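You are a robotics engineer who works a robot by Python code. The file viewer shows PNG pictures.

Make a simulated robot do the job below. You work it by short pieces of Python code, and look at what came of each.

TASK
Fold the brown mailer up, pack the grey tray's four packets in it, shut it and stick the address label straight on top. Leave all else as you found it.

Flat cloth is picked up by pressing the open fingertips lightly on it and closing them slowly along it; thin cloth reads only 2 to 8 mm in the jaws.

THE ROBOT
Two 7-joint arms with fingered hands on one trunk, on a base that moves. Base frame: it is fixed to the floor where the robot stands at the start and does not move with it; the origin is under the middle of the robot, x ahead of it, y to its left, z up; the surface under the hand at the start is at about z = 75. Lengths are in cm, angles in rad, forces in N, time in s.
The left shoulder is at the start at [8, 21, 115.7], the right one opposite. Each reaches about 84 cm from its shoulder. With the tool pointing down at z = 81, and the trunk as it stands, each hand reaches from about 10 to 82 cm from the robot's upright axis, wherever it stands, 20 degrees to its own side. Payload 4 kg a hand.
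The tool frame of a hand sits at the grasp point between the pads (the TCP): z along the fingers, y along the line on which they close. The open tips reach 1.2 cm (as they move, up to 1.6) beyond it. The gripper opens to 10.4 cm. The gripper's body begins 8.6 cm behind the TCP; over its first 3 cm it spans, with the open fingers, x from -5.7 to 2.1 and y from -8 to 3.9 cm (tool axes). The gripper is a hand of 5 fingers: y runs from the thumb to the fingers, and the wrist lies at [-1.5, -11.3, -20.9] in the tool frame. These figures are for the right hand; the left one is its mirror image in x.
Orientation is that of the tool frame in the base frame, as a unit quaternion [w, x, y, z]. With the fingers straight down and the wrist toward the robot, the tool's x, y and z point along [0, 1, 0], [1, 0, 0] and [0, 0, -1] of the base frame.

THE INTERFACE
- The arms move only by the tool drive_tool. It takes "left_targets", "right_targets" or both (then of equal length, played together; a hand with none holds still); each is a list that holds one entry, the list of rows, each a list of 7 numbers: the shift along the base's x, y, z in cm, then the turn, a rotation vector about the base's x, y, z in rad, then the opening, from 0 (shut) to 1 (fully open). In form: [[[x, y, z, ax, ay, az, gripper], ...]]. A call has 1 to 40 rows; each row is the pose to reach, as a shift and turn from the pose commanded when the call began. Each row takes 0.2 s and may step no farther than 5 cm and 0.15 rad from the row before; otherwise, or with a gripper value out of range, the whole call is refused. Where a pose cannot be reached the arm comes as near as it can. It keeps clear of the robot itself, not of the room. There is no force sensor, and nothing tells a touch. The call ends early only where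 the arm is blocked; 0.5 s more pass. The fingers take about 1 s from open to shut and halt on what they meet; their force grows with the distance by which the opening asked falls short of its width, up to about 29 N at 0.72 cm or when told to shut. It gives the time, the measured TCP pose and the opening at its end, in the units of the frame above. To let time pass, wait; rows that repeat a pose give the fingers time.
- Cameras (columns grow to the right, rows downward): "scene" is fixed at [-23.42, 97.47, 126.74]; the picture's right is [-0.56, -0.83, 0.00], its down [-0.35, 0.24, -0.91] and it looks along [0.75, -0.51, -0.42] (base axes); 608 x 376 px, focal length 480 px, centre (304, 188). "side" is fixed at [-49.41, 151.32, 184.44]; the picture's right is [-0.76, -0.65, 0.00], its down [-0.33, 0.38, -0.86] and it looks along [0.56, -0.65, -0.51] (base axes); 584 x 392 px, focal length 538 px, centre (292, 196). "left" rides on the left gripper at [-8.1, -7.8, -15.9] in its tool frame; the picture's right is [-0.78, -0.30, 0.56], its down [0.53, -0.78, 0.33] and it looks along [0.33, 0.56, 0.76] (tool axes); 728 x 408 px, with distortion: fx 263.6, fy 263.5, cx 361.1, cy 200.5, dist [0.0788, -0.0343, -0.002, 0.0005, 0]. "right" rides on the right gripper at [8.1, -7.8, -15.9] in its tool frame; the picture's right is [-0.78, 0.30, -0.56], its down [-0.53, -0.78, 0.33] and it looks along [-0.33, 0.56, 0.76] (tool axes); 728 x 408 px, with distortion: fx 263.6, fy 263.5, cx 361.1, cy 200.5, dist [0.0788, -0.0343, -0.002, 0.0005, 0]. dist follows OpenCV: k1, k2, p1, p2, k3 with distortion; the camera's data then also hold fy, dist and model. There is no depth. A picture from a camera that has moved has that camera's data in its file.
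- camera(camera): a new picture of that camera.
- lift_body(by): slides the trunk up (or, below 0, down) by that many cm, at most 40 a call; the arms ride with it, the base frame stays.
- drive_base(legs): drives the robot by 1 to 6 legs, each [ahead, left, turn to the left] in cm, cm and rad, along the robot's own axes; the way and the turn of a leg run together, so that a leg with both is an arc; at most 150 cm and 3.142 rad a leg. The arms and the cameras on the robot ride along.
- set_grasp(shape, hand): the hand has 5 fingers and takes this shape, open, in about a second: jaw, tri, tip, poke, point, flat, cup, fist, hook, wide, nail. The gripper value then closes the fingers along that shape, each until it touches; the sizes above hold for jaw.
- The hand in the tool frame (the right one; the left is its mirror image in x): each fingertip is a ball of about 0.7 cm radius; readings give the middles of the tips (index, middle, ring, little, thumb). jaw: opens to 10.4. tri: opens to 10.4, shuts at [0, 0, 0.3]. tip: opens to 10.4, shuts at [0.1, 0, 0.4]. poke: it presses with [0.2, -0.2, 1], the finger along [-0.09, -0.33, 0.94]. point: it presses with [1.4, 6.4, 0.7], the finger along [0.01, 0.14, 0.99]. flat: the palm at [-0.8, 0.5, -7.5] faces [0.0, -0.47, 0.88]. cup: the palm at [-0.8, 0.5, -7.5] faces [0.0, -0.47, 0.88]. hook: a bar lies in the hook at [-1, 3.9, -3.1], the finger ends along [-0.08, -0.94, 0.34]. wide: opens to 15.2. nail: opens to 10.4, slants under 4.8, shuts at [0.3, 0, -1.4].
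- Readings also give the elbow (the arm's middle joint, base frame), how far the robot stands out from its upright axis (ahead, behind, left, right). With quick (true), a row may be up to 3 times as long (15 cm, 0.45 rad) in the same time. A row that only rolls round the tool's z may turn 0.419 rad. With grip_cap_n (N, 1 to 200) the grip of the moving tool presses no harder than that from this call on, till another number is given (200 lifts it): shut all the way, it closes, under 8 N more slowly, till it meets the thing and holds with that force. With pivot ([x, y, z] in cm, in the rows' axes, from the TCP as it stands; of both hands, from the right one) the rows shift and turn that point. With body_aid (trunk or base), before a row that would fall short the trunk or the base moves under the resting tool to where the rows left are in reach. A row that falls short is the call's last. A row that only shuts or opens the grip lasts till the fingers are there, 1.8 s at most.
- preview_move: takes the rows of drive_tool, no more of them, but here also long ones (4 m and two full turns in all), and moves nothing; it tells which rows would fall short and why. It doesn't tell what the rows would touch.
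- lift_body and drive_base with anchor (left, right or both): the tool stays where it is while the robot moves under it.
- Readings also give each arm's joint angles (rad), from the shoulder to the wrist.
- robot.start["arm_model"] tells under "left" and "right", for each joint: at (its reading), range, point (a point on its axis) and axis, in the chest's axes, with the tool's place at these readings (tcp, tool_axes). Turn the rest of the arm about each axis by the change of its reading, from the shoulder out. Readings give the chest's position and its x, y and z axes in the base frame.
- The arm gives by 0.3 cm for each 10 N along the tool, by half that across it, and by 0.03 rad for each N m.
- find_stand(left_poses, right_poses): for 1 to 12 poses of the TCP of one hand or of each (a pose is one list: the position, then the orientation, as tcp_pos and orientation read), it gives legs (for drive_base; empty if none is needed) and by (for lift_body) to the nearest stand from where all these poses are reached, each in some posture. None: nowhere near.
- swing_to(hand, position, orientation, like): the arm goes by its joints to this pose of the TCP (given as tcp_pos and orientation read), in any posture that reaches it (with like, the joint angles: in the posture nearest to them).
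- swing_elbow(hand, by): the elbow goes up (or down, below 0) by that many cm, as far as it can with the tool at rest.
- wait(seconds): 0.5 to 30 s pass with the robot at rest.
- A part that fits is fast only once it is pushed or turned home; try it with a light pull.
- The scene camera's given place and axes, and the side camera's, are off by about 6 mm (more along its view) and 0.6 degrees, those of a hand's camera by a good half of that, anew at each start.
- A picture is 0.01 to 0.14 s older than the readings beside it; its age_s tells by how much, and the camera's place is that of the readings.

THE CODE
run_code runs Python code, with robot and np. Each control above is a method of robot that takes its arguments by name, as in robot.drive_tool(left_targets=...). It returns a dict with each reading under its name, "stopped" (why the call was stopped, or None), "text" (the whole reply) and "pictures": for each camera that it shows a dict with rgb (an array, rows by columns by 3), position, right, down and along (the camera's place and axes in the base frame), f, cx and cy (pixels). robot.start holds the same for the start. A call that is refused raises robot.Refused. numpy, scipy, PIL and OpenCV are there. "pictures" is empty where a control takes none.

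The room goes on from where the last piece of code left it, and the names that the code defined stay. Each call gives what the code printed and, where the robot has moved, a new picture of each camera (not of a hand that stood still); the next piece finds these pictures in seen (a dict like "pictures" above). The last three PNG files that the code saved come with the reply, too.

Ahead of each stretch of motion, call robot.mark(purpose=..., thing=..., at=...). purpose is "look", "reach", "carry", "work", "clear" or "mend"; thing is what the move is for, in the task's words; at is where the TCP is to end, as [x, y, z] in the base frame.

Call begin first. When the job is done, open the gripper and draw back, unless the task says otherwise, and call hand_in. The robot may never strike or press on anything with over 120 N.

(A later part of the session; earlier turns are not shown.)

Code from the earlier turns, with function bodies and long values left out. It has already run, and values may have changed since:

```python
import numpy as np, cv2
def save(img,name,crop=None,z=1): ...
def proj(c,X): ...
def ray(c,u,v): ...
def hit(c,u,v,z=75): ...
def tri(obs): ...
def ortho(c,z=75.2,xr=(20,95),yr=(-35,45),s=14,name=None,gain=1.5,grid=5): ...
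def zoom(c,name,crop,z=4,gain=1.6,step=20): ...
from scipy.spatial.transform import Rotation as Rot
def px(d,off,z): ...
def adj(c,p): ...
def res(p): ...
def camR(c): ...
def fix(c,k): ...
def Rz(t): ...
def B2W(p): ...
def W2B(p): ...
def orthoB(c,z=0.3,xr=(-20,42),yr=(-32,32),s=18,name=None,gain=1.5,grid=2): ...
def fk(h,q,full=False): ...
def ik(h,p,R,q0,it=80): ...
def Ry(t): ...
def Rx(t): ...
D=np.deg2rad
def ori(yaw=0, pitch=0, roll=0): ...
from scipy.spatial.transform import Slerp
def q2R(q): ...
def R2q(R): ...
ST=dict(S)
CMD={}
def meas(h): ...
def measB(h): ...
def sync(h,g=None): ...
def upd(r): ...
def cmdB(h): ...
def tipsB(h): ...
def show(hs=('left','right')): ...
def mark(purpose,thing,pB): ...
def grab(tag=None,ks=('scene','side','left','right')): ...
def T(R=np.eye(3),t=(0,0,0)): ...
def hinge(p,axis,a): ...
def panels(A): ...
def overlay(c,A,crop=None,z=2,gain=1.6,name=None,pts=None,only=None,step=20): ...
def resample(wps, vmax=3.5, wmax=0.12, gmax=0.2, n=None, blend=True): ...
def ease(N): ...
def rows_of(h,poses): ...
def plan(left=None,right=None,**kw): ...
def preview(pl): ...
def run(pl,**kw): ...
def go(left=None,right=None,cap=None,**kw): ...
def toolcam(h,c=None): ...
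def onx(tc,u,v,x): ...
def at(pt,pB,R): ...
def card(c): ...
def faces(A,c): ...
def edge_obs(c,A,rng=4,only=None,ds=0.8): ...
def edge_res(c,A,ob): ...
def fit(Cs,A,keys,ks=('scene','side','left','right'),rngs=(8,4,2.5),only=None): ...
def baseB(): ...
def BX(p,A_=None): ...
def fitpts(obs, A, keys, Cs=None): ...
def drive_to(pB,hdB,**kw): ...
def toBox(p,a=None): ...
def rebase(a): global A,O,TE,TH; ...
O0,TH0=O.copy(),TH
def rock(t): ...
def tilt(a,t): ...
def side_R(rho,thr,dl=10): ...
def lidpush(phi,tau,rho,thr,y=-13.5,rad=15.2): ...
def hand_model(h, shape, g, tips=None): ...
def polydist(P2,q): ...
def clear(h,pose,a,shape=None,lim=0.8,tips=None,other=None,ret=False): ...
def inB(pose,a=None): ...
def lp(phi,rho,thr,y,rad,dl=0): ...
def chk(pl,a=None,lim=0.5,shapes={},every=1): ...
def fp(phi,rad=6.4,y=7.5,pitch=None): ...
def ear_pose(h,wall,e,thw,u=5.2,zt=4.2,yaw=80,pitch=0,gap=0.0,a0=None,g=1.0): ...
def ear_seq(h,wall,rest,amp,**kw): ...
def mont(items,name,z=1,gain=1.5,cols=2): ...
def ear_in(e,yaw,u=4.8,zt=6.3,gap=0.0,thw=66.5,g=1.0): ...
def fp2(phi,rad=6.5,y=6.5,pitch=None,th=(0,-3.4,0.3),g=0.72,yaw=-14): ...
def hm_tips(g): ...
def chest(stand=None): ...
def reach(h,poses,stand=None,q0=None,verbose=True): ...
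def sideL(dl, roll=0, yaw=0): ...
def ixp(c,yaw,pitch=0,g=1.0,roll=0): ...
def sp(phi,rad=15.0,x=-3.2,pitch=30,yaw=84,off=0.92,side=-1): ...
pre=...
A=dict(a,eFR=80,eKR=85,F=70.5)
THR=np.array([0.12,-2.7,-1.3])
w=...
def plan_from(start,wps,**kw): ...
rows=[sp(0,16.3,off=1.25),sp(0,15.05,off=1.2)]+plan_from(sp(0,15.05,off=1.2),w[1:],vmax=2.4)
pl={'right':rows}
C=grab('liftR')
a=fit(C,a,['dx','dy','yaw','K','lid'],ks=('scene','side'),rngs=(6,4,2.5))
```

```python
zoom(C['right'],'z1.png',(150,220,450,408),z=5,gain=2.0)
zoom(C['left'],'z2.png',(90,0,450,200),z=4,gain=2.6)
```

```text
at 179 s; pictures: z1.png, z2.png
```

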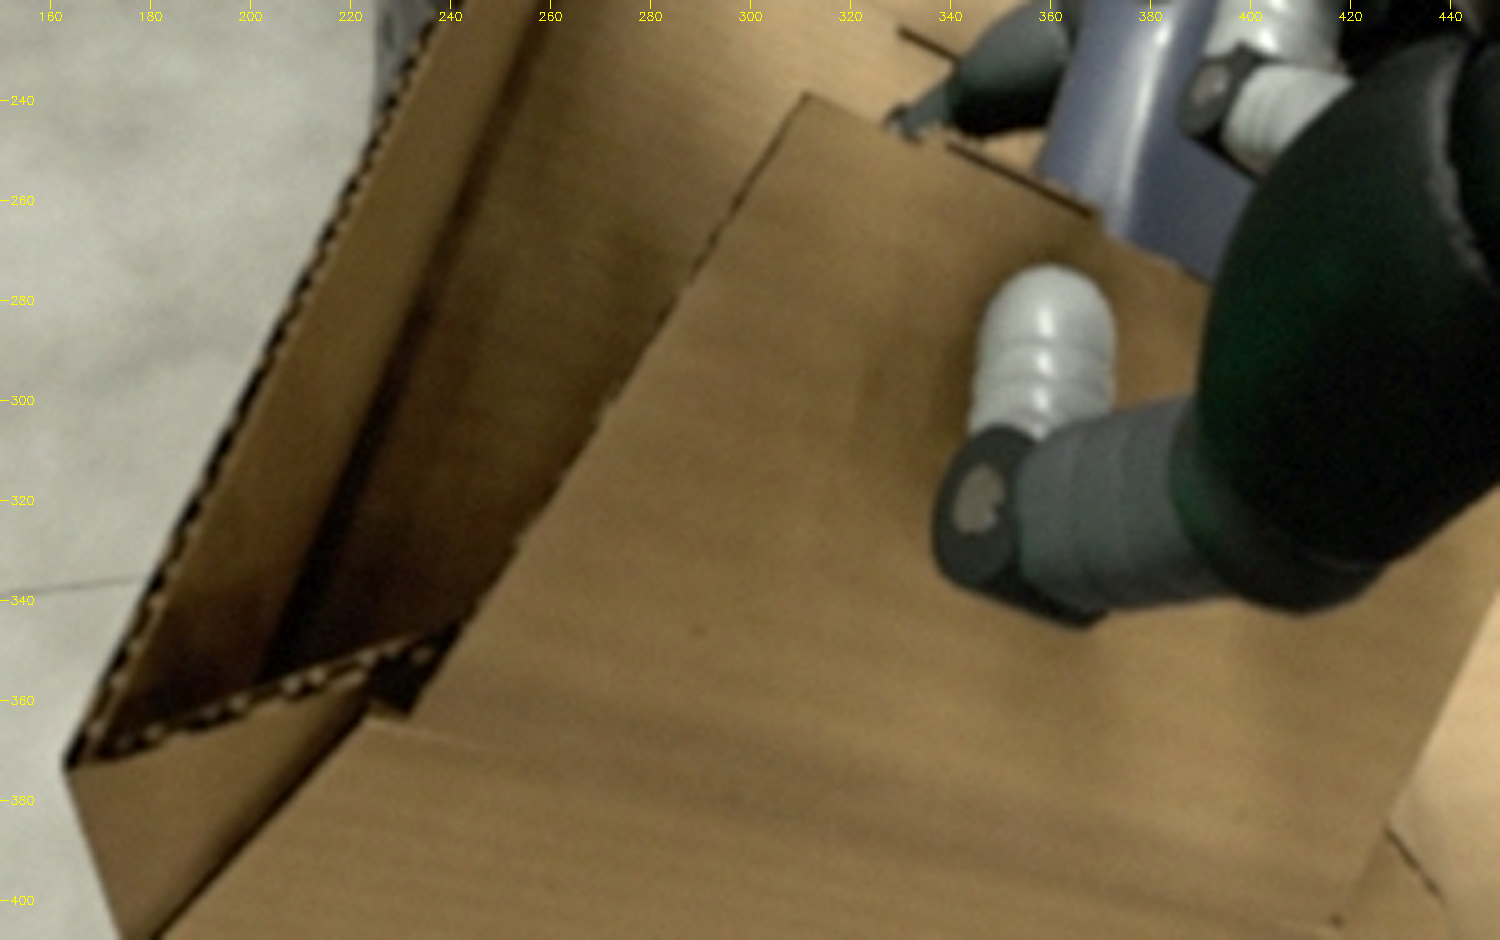

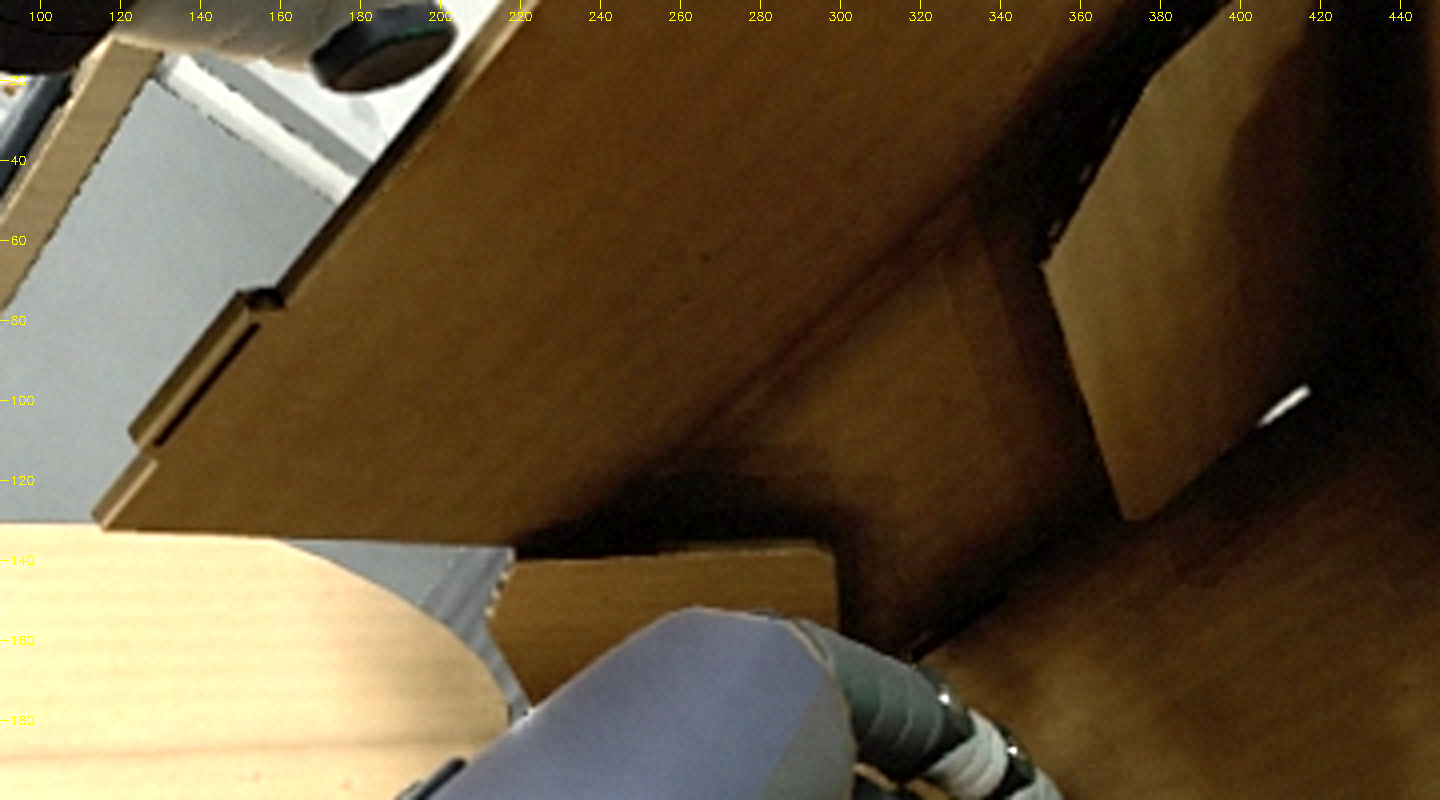

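```python
obs=[('right',311,238,'IR',(-7.1,-28.3,0)),('right',223,363,'SR',(-7.75,-20,0)),('left',116,133,'IR',(7.1,-28.3,0.3)),('left',161,77,'IR',(2.6,-28.3,0.3))]
a=fitpts(obs,dict(a,SR=100,IR=25),['SR','IR'])
A=dict(a); rebase(A); A.update(SR=33,IR=0,eFR=80,eKR=85)
TIPC=[[0.94,-0.41,-4.76],[2.44,-0.72,-5.45],[3.59,-0.83,-6.22]]
def tipsTip(h,g):
    m=1 if h=='left' else -1; half=0.7+5.17*g
    return [[0,half,0.4-0.18*g*g]]+[[m*x,y,z] for x,y,z in TIPC]+[[0,-half,0.36-0.17*g*g]]
def axis_pts(g,back=1.5):
    nm,c,r=hand_model('left','tip',g,tipsTip('left',g)); nm=np.array(nm)
    out=[]
    for names in(('ixM','ixT'),('thP','thM','thT')):
        P_=c[np.isin(nm,names)]; P_=P_[np.argsort(P_[:,2])]; z=P_[-1,2]-back
        out.append(np.array([np.interp(z,P_[:,2],P_[:,0]),np.interp(z,P_[:,2],P_[:,1]),z]))
    return out
for g in(1,0.8,0.6): print(g,np.round(axis_pts(g),2).tolist())
def edge_pt(wall,ang,u,r=0.78,e=None):
    a_=dict(A); a_[wall]=ang; n='e'+wall+'L'
    if e is not None: a_[n]=e
    M=panels(a_)[n][1]; sx=-1 if wall=='F' else 1
    v=(np.interp(u,[0,4.7],[15.25,14.95]) if wall=='F' else np.interp(u,[0,4.7],[15.4,15.05]))+r
    return (M@[sx*v,11.9+u,0.15,1])[:3]
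def h14(K,F=None,uK=4.0,uF=3.8,dl=10,roll=10,g=1.0,gapK=0,gapF=0):
    cI=edge_pt('K',K,uK,0.78+gapK)
    if F is not None:
        cT=edge_pt('F',F,uF,0.78+gapF); d=cI-cT; L=np.hypot(d[0],d[2])
        gs=np.linspace(0.2,1,81); g=gs[np.argmin([abs(np.subtract(*axis_pts(x))[1]-L) for x in gs])]
        roll=np.degrees(np.arctan2(-d[2],d[0]))
    R=sideL(dl,roll); pI,pT=axis_pts(g)
    if F is not None:
        for _ in range(3):
            dd=R@(pI-pT); roll+=np.degrees(np.arctan2(-d[2],d[0])-np.arctan2(-dd[2],dd[0])); R=sideL(dl,roll)
    return (at(pI,cI,R),R,float(g))
for K,F in[(42,None),(52,None),(62,None),(74,None),(86,None),(86,70),(86,78),(86,86)]:
    ps=h14(K,F,uF=3.6); a_=dict(A,K=K,F=F or 70.5)
    print(K,F,np.round(ps[0],2),round(ps[2],2),'th',np.round(ps[0]+ps[1]@axis_pts(ps[2])[1],1),clear('left',ps,a_,tips=tipsTip('left',ps[2]),lim=1.0))
```

```text
{'SR': 98.97, 'IR': 24.93} [-0.2, -1.5, -0.8, -2.8, 2.4, -2.2, 3.7, -2.0]
1 [[-0.18, 6.02, -1.28], [0.0, -5.27, -1.31]]
0.8 [[-0.19, 5.29, -1.22], [0.0, -4.46, -1.25]]
0.6 [[-0.2, 4.53, -1.16], [0.0, -3.65, -1.2]]
42 None [ 5.18 11.57  9.17] 1.0 th [ 0.  12.9 10.3] ixM-eKL:-0.0 mdP-eKL:0.4 mdM-eKL:0.4 ixT-eKL:0.6 rgP-eKL:1.0 rgM-eKL:1.0
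52 None [ 3.67 11.57  9.65] 1.0 th [-1.5 12.9 10.8] ixM-eKL:-0.0 mdP-eKL:0.3 mdM-eKL:0.3 ixT-eKL:0.6 rgP-eKL:0.8 rgM-eKL:0.8
62 None [ 2.11 11.57  9.85] 1.0 th [-3.  12.9 11. ] ixM-eKL:-0.0 mdP-eKL:0.2 mdM-eKL:0.2 ixT-eKL:0.6 rgP-eKL:0.7 rgM-eKL:0.7
74 None [ 0.21 11.57  9.74] 1.0 th [-4.9 12.9 10.9] ixM-eKL:-0.0 mdP-eKL:0.6 mdM-eKL:0.6 ixT-eKL:0.6 rgP-eKL:0.8 rgM-eKL:0.8
86 None [-1.61 11.57  9.23] 1.0 th [-6.8 12.9 10.4] ixM-eKL:-0.0 ixT-eKL:0.6
86 70 [-1.65 11.57  8.5 ] 1.0 th [-6.9 12.9  9. ] thM-eFL:-0.1 thP-eFL:-0.0 ixM-eKL:-0.0 thT-eFL:0.5 ixT-eKL:0.6 mdP-eKL:0.8 mdM-eKL:0.8
86 78 [-1.18 11.61  8.43] 0.87 th [-5.9 12.9  8.9] thM-eFL:-0.1 ixM-eKL:-0.0 thP-eFL:0.1 thT-eFL:0.4 ixT-eKL:0.7 mdP-eKL:0.7 mdM-eKL:0.7
86 86 [-0.61 11.66  8.26] 0.72 th [-4.7 12.9  8.5] thM-eFL:-0.1 ixM-eKL:-0.0 thP-eFL:0.1 thT-eFL:0.4 mdP-eKL:0.7 mdM-eKL:0.7 ixT-eKL:0.7
at 179 s; pictures: none, as the robot has not moved
```

```python
_axis_pts=axis_pts
def axis_pts(g,back=2.0):
    nm,c,r=hand_model('left','tip',g,tipsTip('left',g)); nm=np.array(nm); out=[]
    for names in(('ixM','ixT'),('thP','thM','thT')):
        P_=c[np.isin(nm,names)]; P_=P_[np.argsort(P_[:,2])]; z=P_[-1,2]-back
        out.append(np.array([np.interp(z,P_[:,2],P_[:,0]),np.interp(z,P_[:,2],P_[:,1]),z]))
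    return out
def chk2(pl,a,lim=0.5,tips={}):
    N=len(next(iter(pl.values())))
    for i in range(N):
        s=''
        for h in pl:
            h2='left' if h=='right' else 'right'; o=pl[h2][i] if h2 in pl else cmdB(h2)
            aa=a[i] if isinstance(a,list) else a
            tp=tips[h](h,pl[h][i][2]) if h in tips else None
            sh2=ST[h2+'_shape']; sh2='nail' if sh2=='tip' else sh2
            t=clear(h,pl[h][i],aa,lim=lim,tips=tp,other=(o,sh2))
            if t: s+=f' {h[0].upper()}{np.round(pl[h][i][0],1).tolist()} {t}'
        if s: print(i,s)
S0=h14(42.5,gapK=0.9,roll=10)
p0,R0_,g0=cmdB('left'); sl=Slerp([0,1],Rot.from_matrix(np.array([R0_,S0[1]])))
l1=[(p0+[-0.3,0.3,4],R0_,0.8),(np.array([1.2,2.5,11.5]),sl(0.15).as_matrix(),0.85),(np.array([2.5,9,13.2]),sl(0.55).as_matrix(),0.95),(S0[0]+[-0.3,1.0,2.6],sl(0.92).as_matrix(),1.0),S0]
Rw=(np.array([-1.8,-33,11.0]),ori(86,30),0.6)
r1=[sp(p,rad=14.9,pitch=pt) for p,pt in[(98,22),(80,24),(60,26),(42,28)]]+[(np.array([-2.6,-26,11.8]),ori(85,30),0.42),(Rw[0],Rw[1],0.42)]
pl=plan(left=l1,right=r1,vmax=3.2,wmax=0.135); print(len(pl['left']))
aa=[dict(A,SR=max(33,np.degrees(np.arctan2((ps[0]+ps[1]@THR)[2],-12.15-(ps[0]+ps[1]@THR)[1]))+4) if i<12 else 33) for i,ps in enumerate(pl['right'])]
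chk2(pl,aa,0.6,{'left':tipsTip})
r=robot.preview_move(left_targets=[rows_of('left',pl['left'])],right_targets=[rows_of('right',pl['right'])]); print(r['text'][:300])
# tray position in this frame
for q in[(-27,33.5),(0,33.5),(0,56),(-27,56)]: print(np.round(W2B(O0+Rz(TH0)@[q[0],q[1],0]),1),end=' ')
print('wrist',np.round(S0[0]+S0[1]@[1.5,-11.3,-20.9],1))
```

```text
18
0  R[-2.8, -5.4, 14.2] thT-IR:0.4
1  R[-2.8, -7.1, 14.5] thT-IR:0.4
2  R[-2.8, -8.9, 14.6] thT-IR:0.4
3  R[-2.8, -10.7, 14.6] thT-IR:0.4
4  R[-2.8, -12.5, 14.3] thT-IR:0.4
5  R[-2.8, -14.2, 13.8] thT-IR:0.4
6  R[-2.8, -15.8, 13.2] thT-IR:0.4
7  R[-2.8, -17.4, 12.3] thT-IR:0.4
8  R[-2.8, -18.8, 11.4] thT-IR:0.4
9  R[-2.8, -20.3, 10.7] thT-IR:0.5
10  R[-2.7, -21.8, 10.5] thT-IR:0.5
16  L[5.6, 11.5, 10.7] mdP-eKL:0.5 mdM-eKL:0.5
17  L[5.7, 11.1, 9.7] mdP-eKL:-0.1 mdM-eKL:-0.1 rgP-eKL:0.5 rgM-eKL:0.5
every row is in reach
left fingertips at the last pose, as now bent (base frame): [[42.6, 17.8, 83.8], [37.9, 23.5, 84.7], [37.5, 24.6, 83.4], [37.3, 25.5, 82.4], [32.9, 18.8, 85.5]]
right fingertips at the last pose, as now bent (base frame): [[26.5, -22.7, 88.7], [26.8, -27.3, 89.9], [28.3, -28.3,
[-13.9  31.6   0. ] [11.9 39.8  0. ] [ 5.1 61.3  0. ] [-20.7  53.1   0. ] wrist [-5.1 31.9 13.8]
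at 179 s; pictures: scene, side
```

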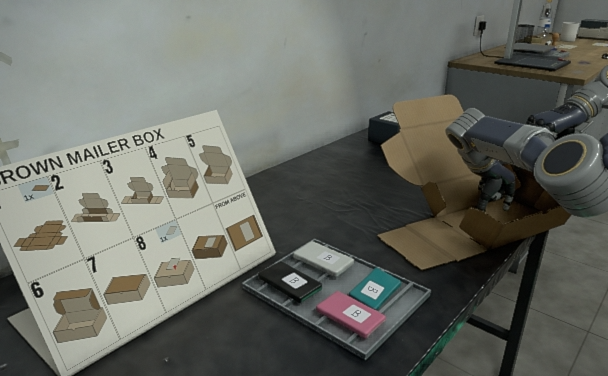

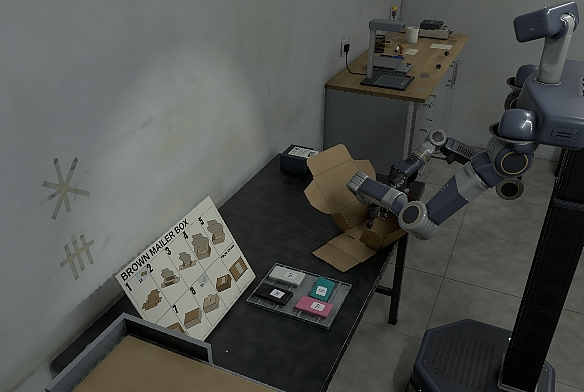

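```python
S0=h14(42.5,gapK=0.9,roll=10); S0=(S0[0]+[0,0.3,0],S0[1],1.0)
l1=[(p0+[-0.3,0.3,4],R0_,0.8),(np.array([1.2,2.5,11.5]),sl(0.15).as_matrix(),0.85),(np.array([2.5,9.5,13.2]),sl(0.55).as_matrix(),0.95),(S0[0]+[-0.3,2.2,2.0],sl(0.9).as_matrix(),1.0),S0]
Ls=plan(left=l1,vmax=3.2,wmax=0.135)['left']; Rs=plan(right=r1,vmax=3.0)['right']
Ls=[cmdB('left')]*3+Ls; Rs=Rs+[Rs[-1]]*(len(Ls)-len(Rs))
pl={'left':Ls,'right':Rs}; print(len(Ls))
mark('reach','mailer left ears',S0[0]); r=run(pl)
upd(robot.set_grasp(shape='tri',hand='right')); CMD['right'][2]=1.0
show()
C=grab('h14_0')
a=fit(C,dict(A,SR=35),['dx','dy','yaw','K','lid'],ks=('scene','side'),rngs=(6,4,2.5))
overlay(C['left'],a,z=2,name='o_left.png'); overlay(C['right'],a,z=2,name='o_right.png'); overlay(C['scene'],a,crop=(370,80,608,290),z=5,name='o_scene.png')
```

```text
21
left tip tcpB [ 5.58 11.28  9.77] err [-0.12 -0.11  0.1 ] rot err [-0.001 -0.    -0.   ] w 9.77
   tips tool [[-0.02, 5.65, 0.32], [0.94, -0.41, -4.76], [2.44, -0.72, -5.45], [3.59, -0.83, -6.22], [0.01, -6.01, 0.15]]
   tips B [[11.14, 10.95, 8.76], [5.16, 16.13, 9.74], [4.62, 17.07, 8.46], [4.34, 18.02, 7.49], [-0.35, 11.13, 10.78]]
   q [0.543, 0.696, -0.764, 0.625, 1.888, -1.34, -0.283] elbowB [-31.4  20.2  22.7]
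right tri tcpB [ -1.9  -32.96  10.87] err [-0.1   0.04 -0.13] rot err [0.002 0.001 0.004] w 9.5
   tips tool [[0.83, 5.55, 0.39], [-0.88, 5.45, 0.38], [-2.44, -0.75, -5.49], [-3.61, -0.82, -6.19], [0.06, -5.97, 0.21]]
   tips B [[-2.4, -27.92, 13.32], [-0.7, -28.13, 13.28], [0.32, -36.52, 15.24], [1.46, -37.01, 15.81], [-2.3, -38.0, 7.69]]
   q [-0.995, -0.628, 1.482, 1.607, 1.794, -1.604, -1.613] elbowB [-31.9 -51.2  22.4]
base [-41.8 -17.4] 0.366 chest z 121.79 t 187.8
{'dx': -0.05, 'dy': 0.06, 'yaw': -0.06, 'K': 42.79, 'lid': 3.31} {'scene': (196, 0.24), 'side': (210, 0.32)}
at 188 s; pictures: scene, right, left, side, o_left.png, o_right.png, o_scene.png
```

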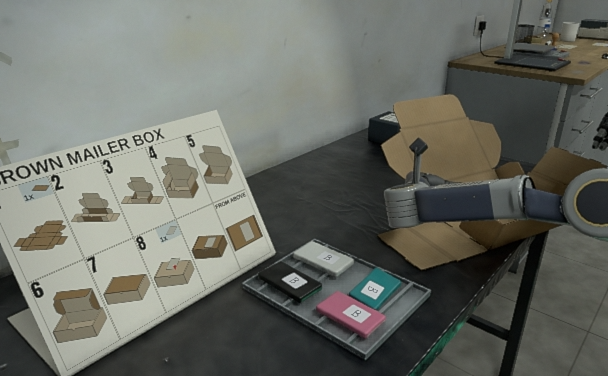

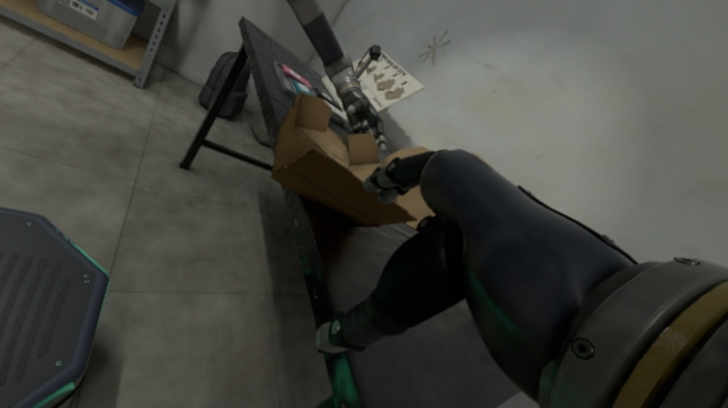

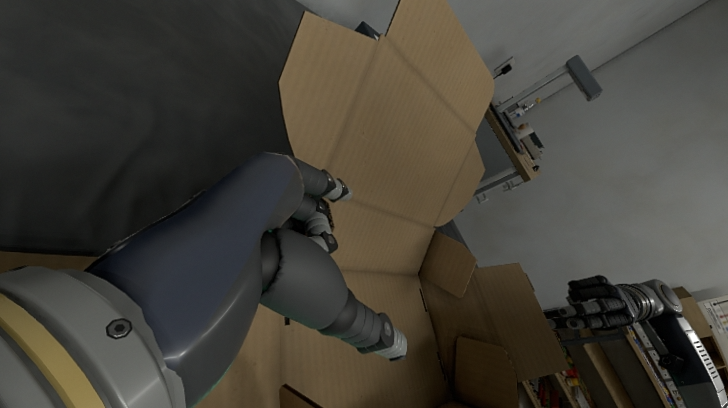

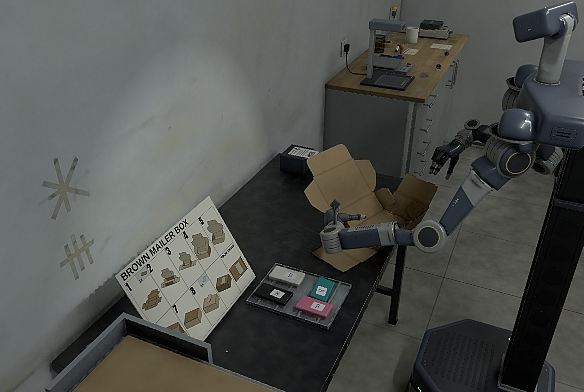

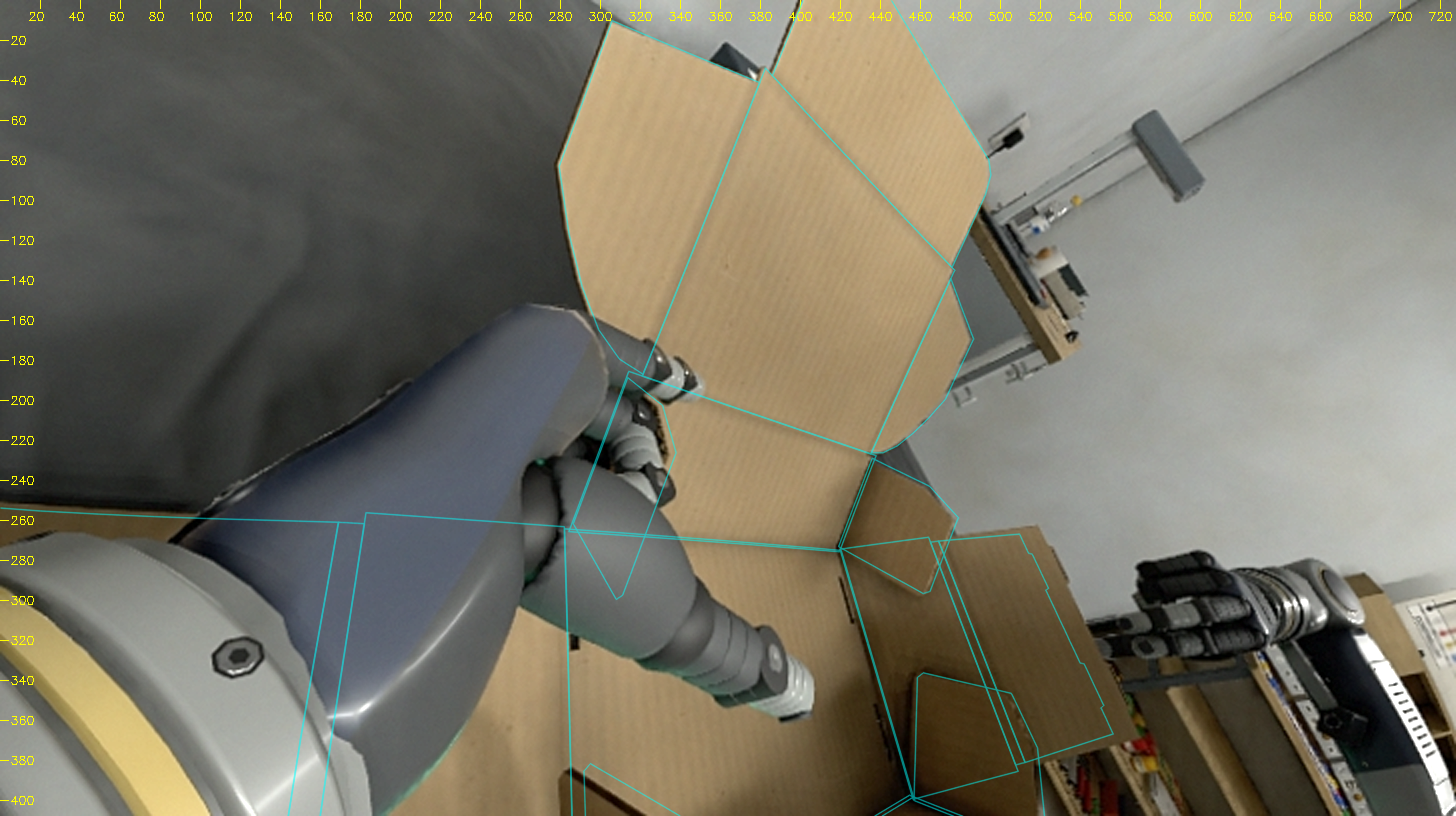

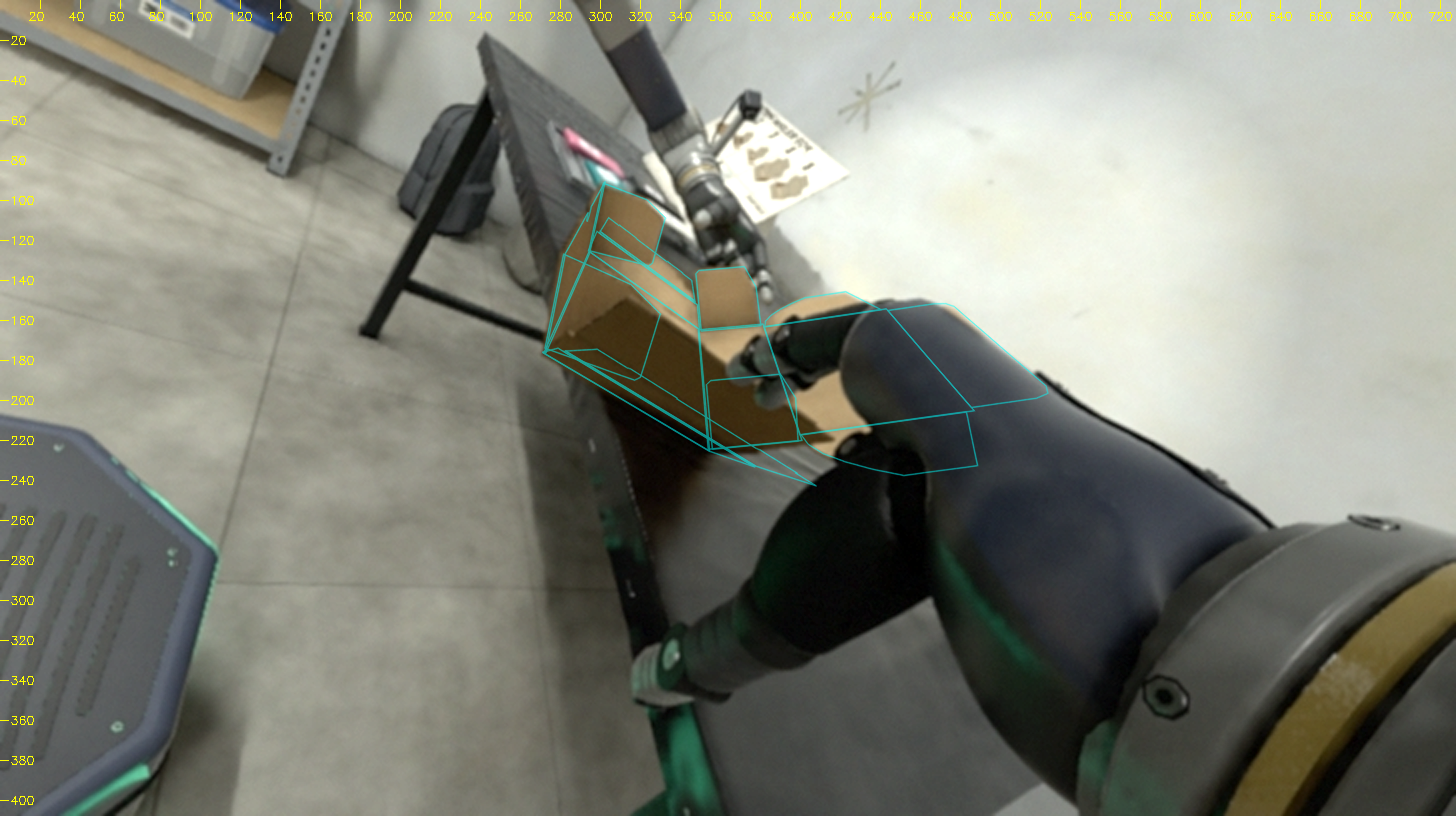

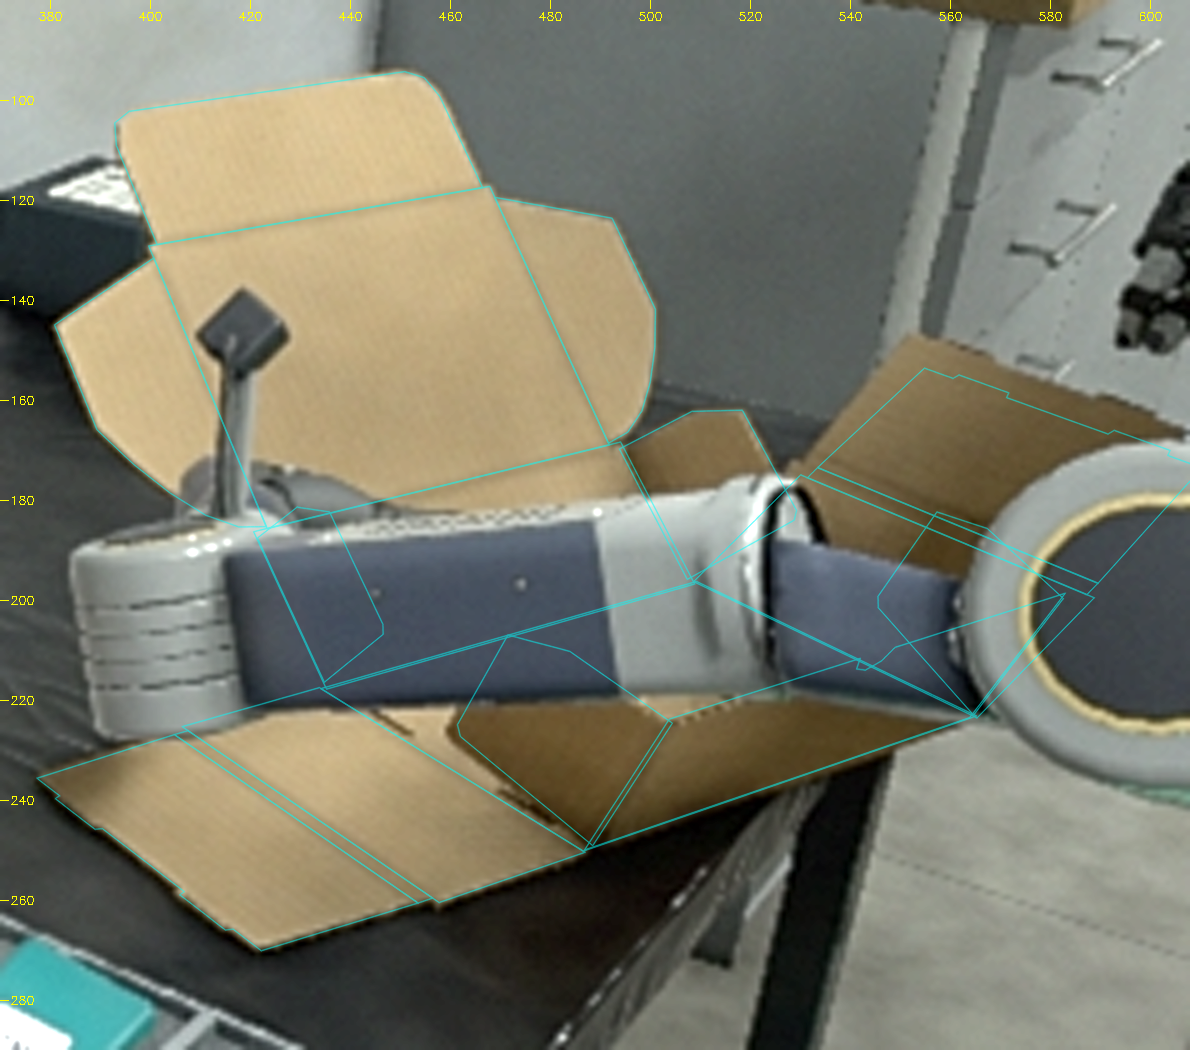

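```python
obs=[('scene',553.5,147,'IR',(7.1,-28.3,0.2)),('left',519,262.5,'IR',(7.1,-28.3,0.2)),('left',566,370,'IR',(-7.1,-28.3,0.2)),('right',313,149,'IR',(-7.1,-28.3,0.1)),('right',417,220,'IR',(7.1,-28.3,0.1)),('right',283,168,'SR',(-7.75,-20,0.1)),('left',283,385,'eFL',(-13.7,19.05,0.15)),('scene',459.5,227,'eFL',(-8.1,18.9,0))]
a=fitpts(obs,dict(a,SR=38,IR=8),['SR','IR','eFL'])
A=dict(a)
st1=[h14(K,roll=rl) for K,rl in[(43,10),(52,10),(62,10),(72,10),(80,9),(86,8)]]
for ps,K in zip(st1,(43,52,62,72,80,86)): print(K,np.round(ps[0],2),clear('left',ps,dict(A,K=K),tips=tipsTip('left',1.0),lim=1.0))
reach('left',st1[::2])
```

```text
{'SR': 42.42, 'IR': 5.62, 'eFL': 68.72} [-1.5, -0.1, 0.9, -0.2, 5.7, -2.1, -0.5, 1.8, -0.1, 1.9, -0.4, 0.4, 49.2, 46.1, -1.7, 2.3]
43 [ 4.92 11.14  9.1 ] mdP-eKL:-0.1 mdM-eKL:-0.1 ixM-eKL:0.0 rgP-eKL:0.5 rgM-eKL:0.5 ixT-eKL:1.0
52 [ 3.56 11.14  9.51] mdP-eKL:-0.2 mdM-eKL:-0.2 ixM-eKL:0.0 rgP-eKL:0.4 rgM-eKL:0.4
62 [ 2.   11.14  9.72] mdP-eKL:-0.3 mdM-eKL:-0.3 ixM-eKL:0.0 rgP-eKL:0.2 rgM-eKL:0.2
72 [ 0.42 11.14  9.65] ixM-eKL:0.0 mdP-eKL:0.1 mdM-eKL:0.1 rgP-eKL:0.4 rgM-eKL:0.4
80 [-0.83 11.14  9.29] ixM-eKL:0.0 mdP-eKL:0.4 mdM-eKL:0.4 rgP-eKL:0.6 rgM-eKL:0.6
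86 [-1.74 11.14  8.89] ixM-eKL:0.0 mdP-eKL:0.7 mdM-eKL:0.7 rgP-eKL:0.7 rgM-eKL:0.7 thP-eFL:0.7
l [ 4.9 11.1  9.1] err 0.01 q [ 0.55  0.68 -0.76  0.61  1.89 -1.34 -0.3 ] margin 0.58@4 elbow [-32.  20.  23.]
l [ 2.  11.1  9.7] err 0.01 q [ 0.69  0.6  -0.81  0.79  1.82 -1.37 -0.23] margin 0.64@6 elbow [-35.  19.  21.]
l [-0.8 11.1  9.3] err 0.00 q [ 0.8   0.52 -0.83  0.89  1.77 -1.41 -0.24] margin 0.60@6 elbow [-37.  18.  20.]
at 188 s; pictures: none, as the robot has not moved
```

```python
A['eFL']=74
def tipsTri(h,g):
    m=1 if h=='left' else -1; half=0.7+5.15*g
    return [[-m*0.83,half,0.42-0.15*g*g],[m*0.88,half,0.42-0.15*g*g],[m*2.44,-0.75,-5.49],[m*3.61,-0.82,-6.19],[0,-half,0.36-0.17*g*g]]
def roll_pose(h,S,I,r,pitch,g,x=-1.2,gap=0.0,a0=None,yaw=90):
    s=1 if h=='left' else -1; n='L' if s>0 else 'R'
    a_=dict(a0 or A); a_['S'+n]=S; a_['I'+n]=I; M=panels(a_)['I'+n][1]
    R=Rz(D(a_.get('yaw',0)))@ori(-s*yaw,pitch); tp=tipsTri(h,g); mid=(np.array(tp[0])+tp[1])/2
    c=(M@[x,s*(20.75+r),0,1])[:3]; nr=-M[:3,2]
    for d in np.arange(4,0.5,-0.04):
        p=at(mid,c+nr*d,R); o=clear(h,(p,R,g),a_,lim=gap+1e-6,tips=tp,ret=True)
        if any(k[1]=='I'+n and k[0][:2] in('ix','md') for k in o): break
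    return (p,R,g),a_
RS0,a_=roll_pose('right',42.4,5.6,6.6,34,0.7,gap=0.9)
print(np.round(RS0[0],1),clear('right',RS0,a_,tips=tipsTri('right',0.7),lim=1.5))
pl=plan(left=st1,right=[RS0],vmax=1.0,gmax=0.05); print(len(pl['left']))
r=robot.preview_move(left_targets=[rows_of('left',pl['left'])],right_targets=[rows_of('right',pl['right'])]); print(r['text'][:40])
mark('work','mailer back wall',st1[-1][0]); r=run(pl); show()
C=grab('h14_1')
a=fit(C,dict(A,K=84),['dx','dy','yaw','K','lid'],ks=('scene','side'),rngs=(10,6,4,2.5))
overlay(C['left'],a,z=2,name='o_left.png'); overlay(C['right'],a,z=2,name='o_right.png'); overlay(C['scene'],a,crop=(370,40,608,290),z=4,name='o_scene.png')
```

```text
[ -1.3 -28.6   6.9] ixM-IR:0.9 mdM-IR:0.9
9
every row is in reach
left fingertips at
left tip tcpB [-1.92 11.19  8.95] err [-0.18  0.05  0.06] rot err [ 0.001 -0.002  0.006] w 9.78
   tips tool [[-0.02, 5.85, 0.27], [0.81, -0.29, -4.68], [2.44, -0.72, -5.45], [3.59, -0.83, -6.22], [0.01, -6.01, 0.15]]
   tips B [[3.88, 10.96, 8.12], [-2.23, 15.94, 9.01], [-2.87, 16.98, 7.61], [-3.12, 17.94, 6.64], [-7.87, 11.01, 9.74]]
   q [0.85, 0.485, -0.852, 0.925, 1.758, -1.417, -0.262] elbowB [-38.2  17.4  19.7]
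right tri tcpB [ -1.4  -28.41   6.95] err [-0.09  0.19  0.  ] rot err [-0.     0.003  0.002] w 6.97
   tips tool [[0.79, 4.38, 0.35], [-0.9, 4.36, 0.36], [-2.55, -0.66, -5.56], [-3.61, -0.82, -6.19], [0.05, -4.31, 0.25]]
   tips B [[-2.18, -24.59, 9.11], [-0.49, -24.6, 9.09], [1.17, -32.07, 11.18], [2.23, -32.55, 11.61], [-1.45, -31.85, 4.33]]
   q [-1.091, -0.529, 1.438, 1.471, 1.765, -1.567, -1.73] elbowB [-30.2 -49.4  21.2]
base [-41.8 -17.4] 0.366 chest z 121.78 t 192.3
{'dx': -0.41, 'dy': 0.01, 'yaw': 1.54, 'K': 80.59, 'lid': 2.89} {'scene': (171, 0.21), 'side': (233, 0.27)}
at 192 s; pictures: scene, right, left, side, o_left.png, o_right.png, o_scene.png
```

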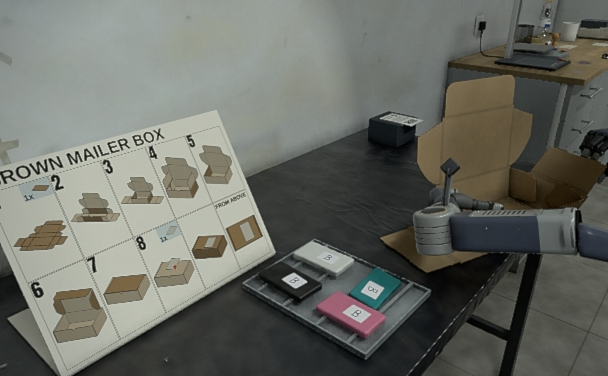

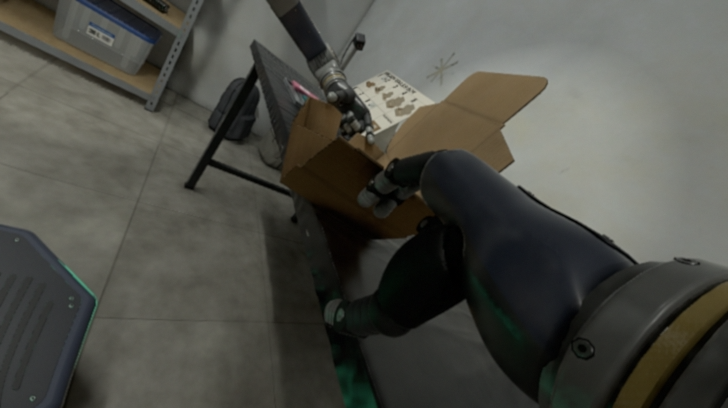

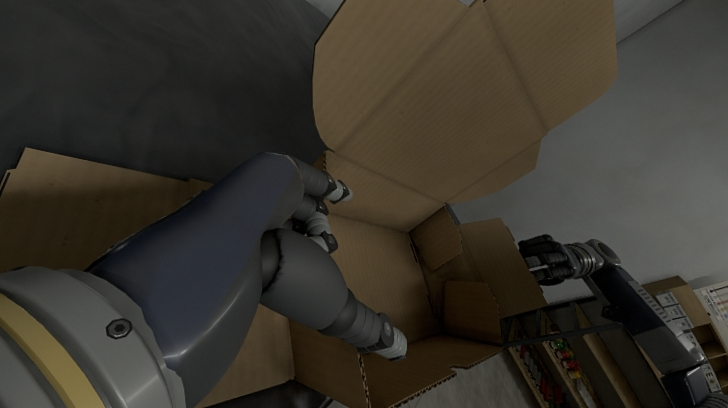

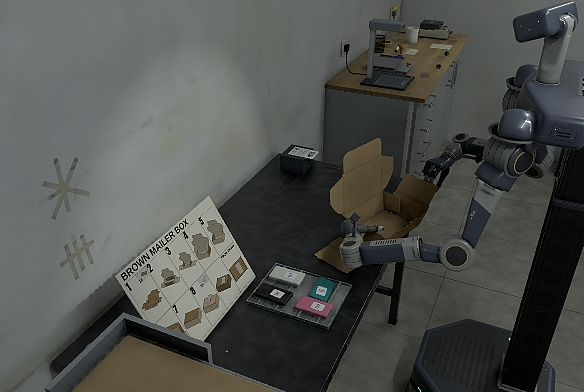

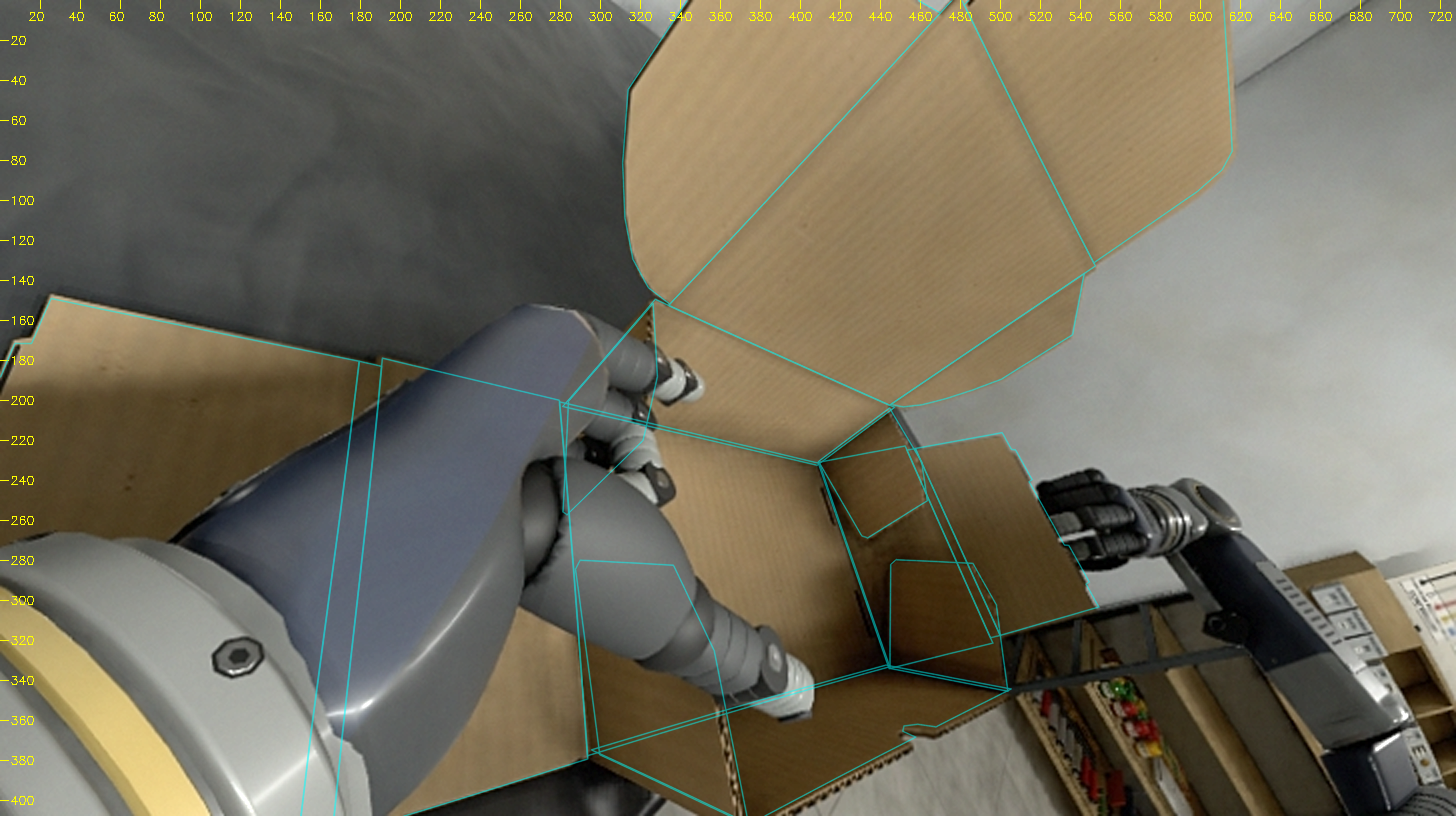

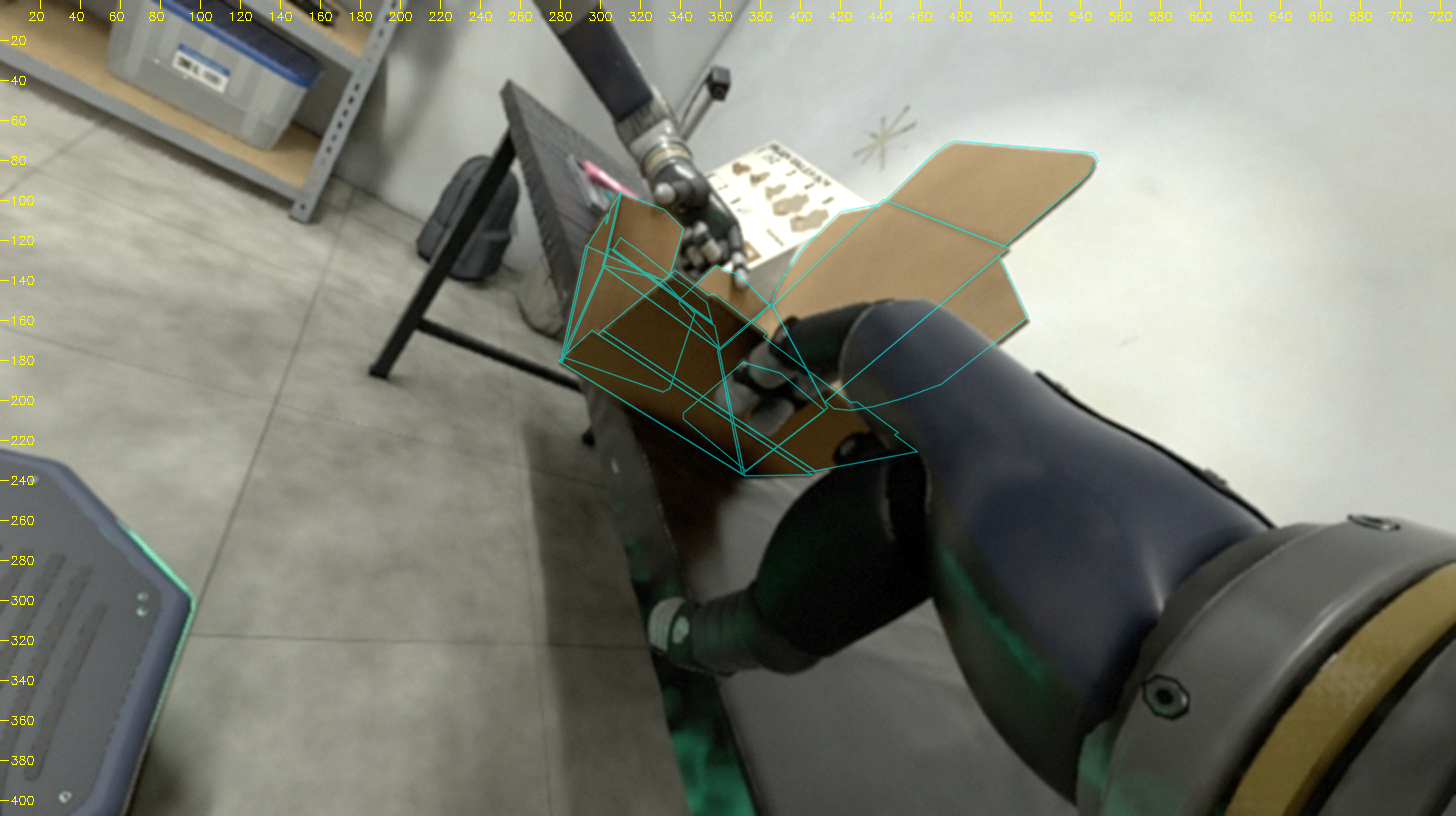

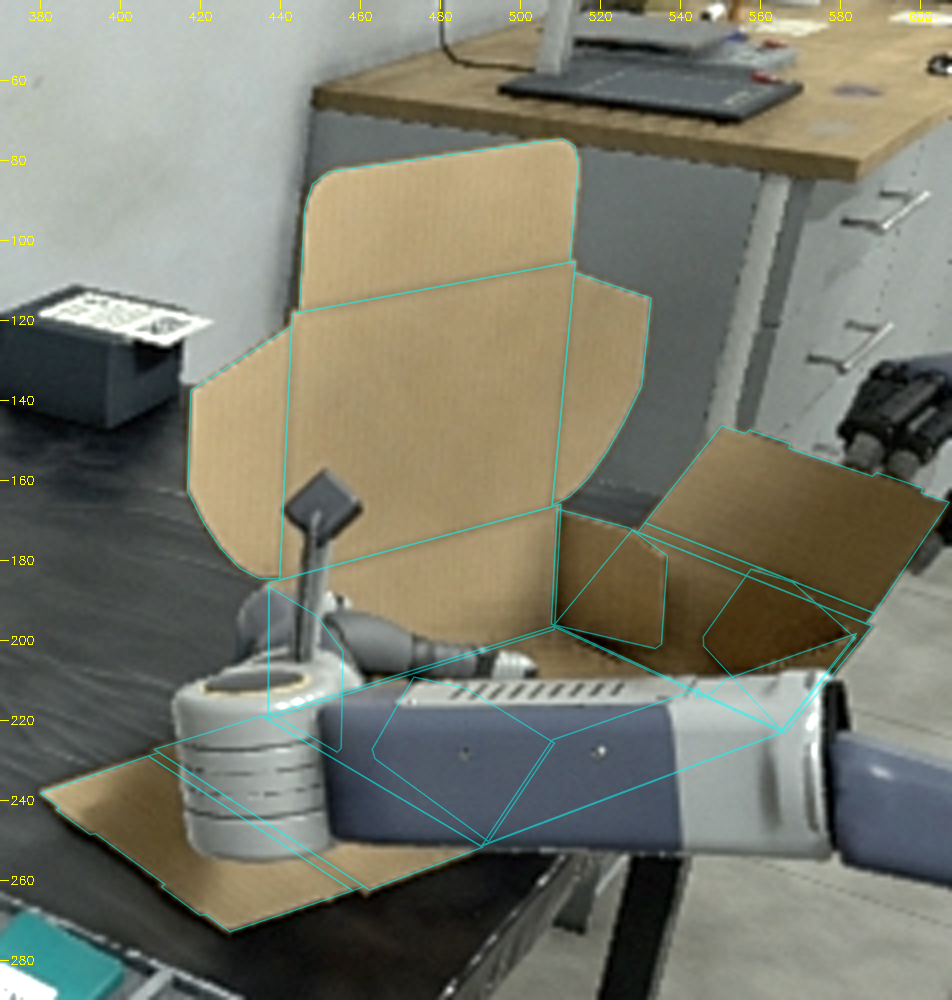

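```python
A=dict(a); rebase(A)
pm,Rm=measB('left'); pI,pT=axis_pts(1.0)
M=panels(A)['eKL'][1]; q=np.linalg.inv(M)@np.r_[pm+Rm@pI,1]; u=q[1]-11.9
print('index axis in ear coords v,u,n',np.round(q[:3]-[0,11.9,0],2),'radius',q[0]-np.interp(u,[0,4.7],[15.4,15.05]))
pc,Rc,_=cmdB('left'); q2=np.linalg.inv(M)@np.r_[pc+Rc@pI,1]; print('cmd',np.round(q2[:3]-[0,11.9,0],2),q2[0]-np.interp(q2[1]-11.9,[0,4.7],[15.4,15.05]))
M=panels(A)['eFL'][1]; q=np.linalg.inv(M)@np.r_[pc+Rc@pT,1]; print('thumb',np.round(q[:3]-[0,11.9,0],2))
zoom(C['left'],'z1.png',(260,130,440,408),z=5,gain=2.0)
zoom(C['right'],'z2.png',(290,60,400,170),z=10,gain=2.0)
obs=[('left',456,369,'F',(-15.4,1.05,0.15)),('left',467,367,'F',(-15.4,-1.05,0.15)),('left',504,346,'F',(-15.4,-11.9,0.15)),('right',310.5,97,'F',(-15.4,11.9,0.15))]
a=fitpts(obs,A,['F'])
```

```text
index axis in ear coords v,u,n [15.64  4.24  0.2 ] radius 0.5581473211898107
cmd [15.6   4.03  0.25] 0.4952403087769923
thumb [-16.28   4.99   0.35]
{'F': 70.69} [2.0, 1.3, 1.1, -2.0, 1.7, -0.3, -0.3, -1.7]
at 192 s; pictures: z1.png, z2.png
```

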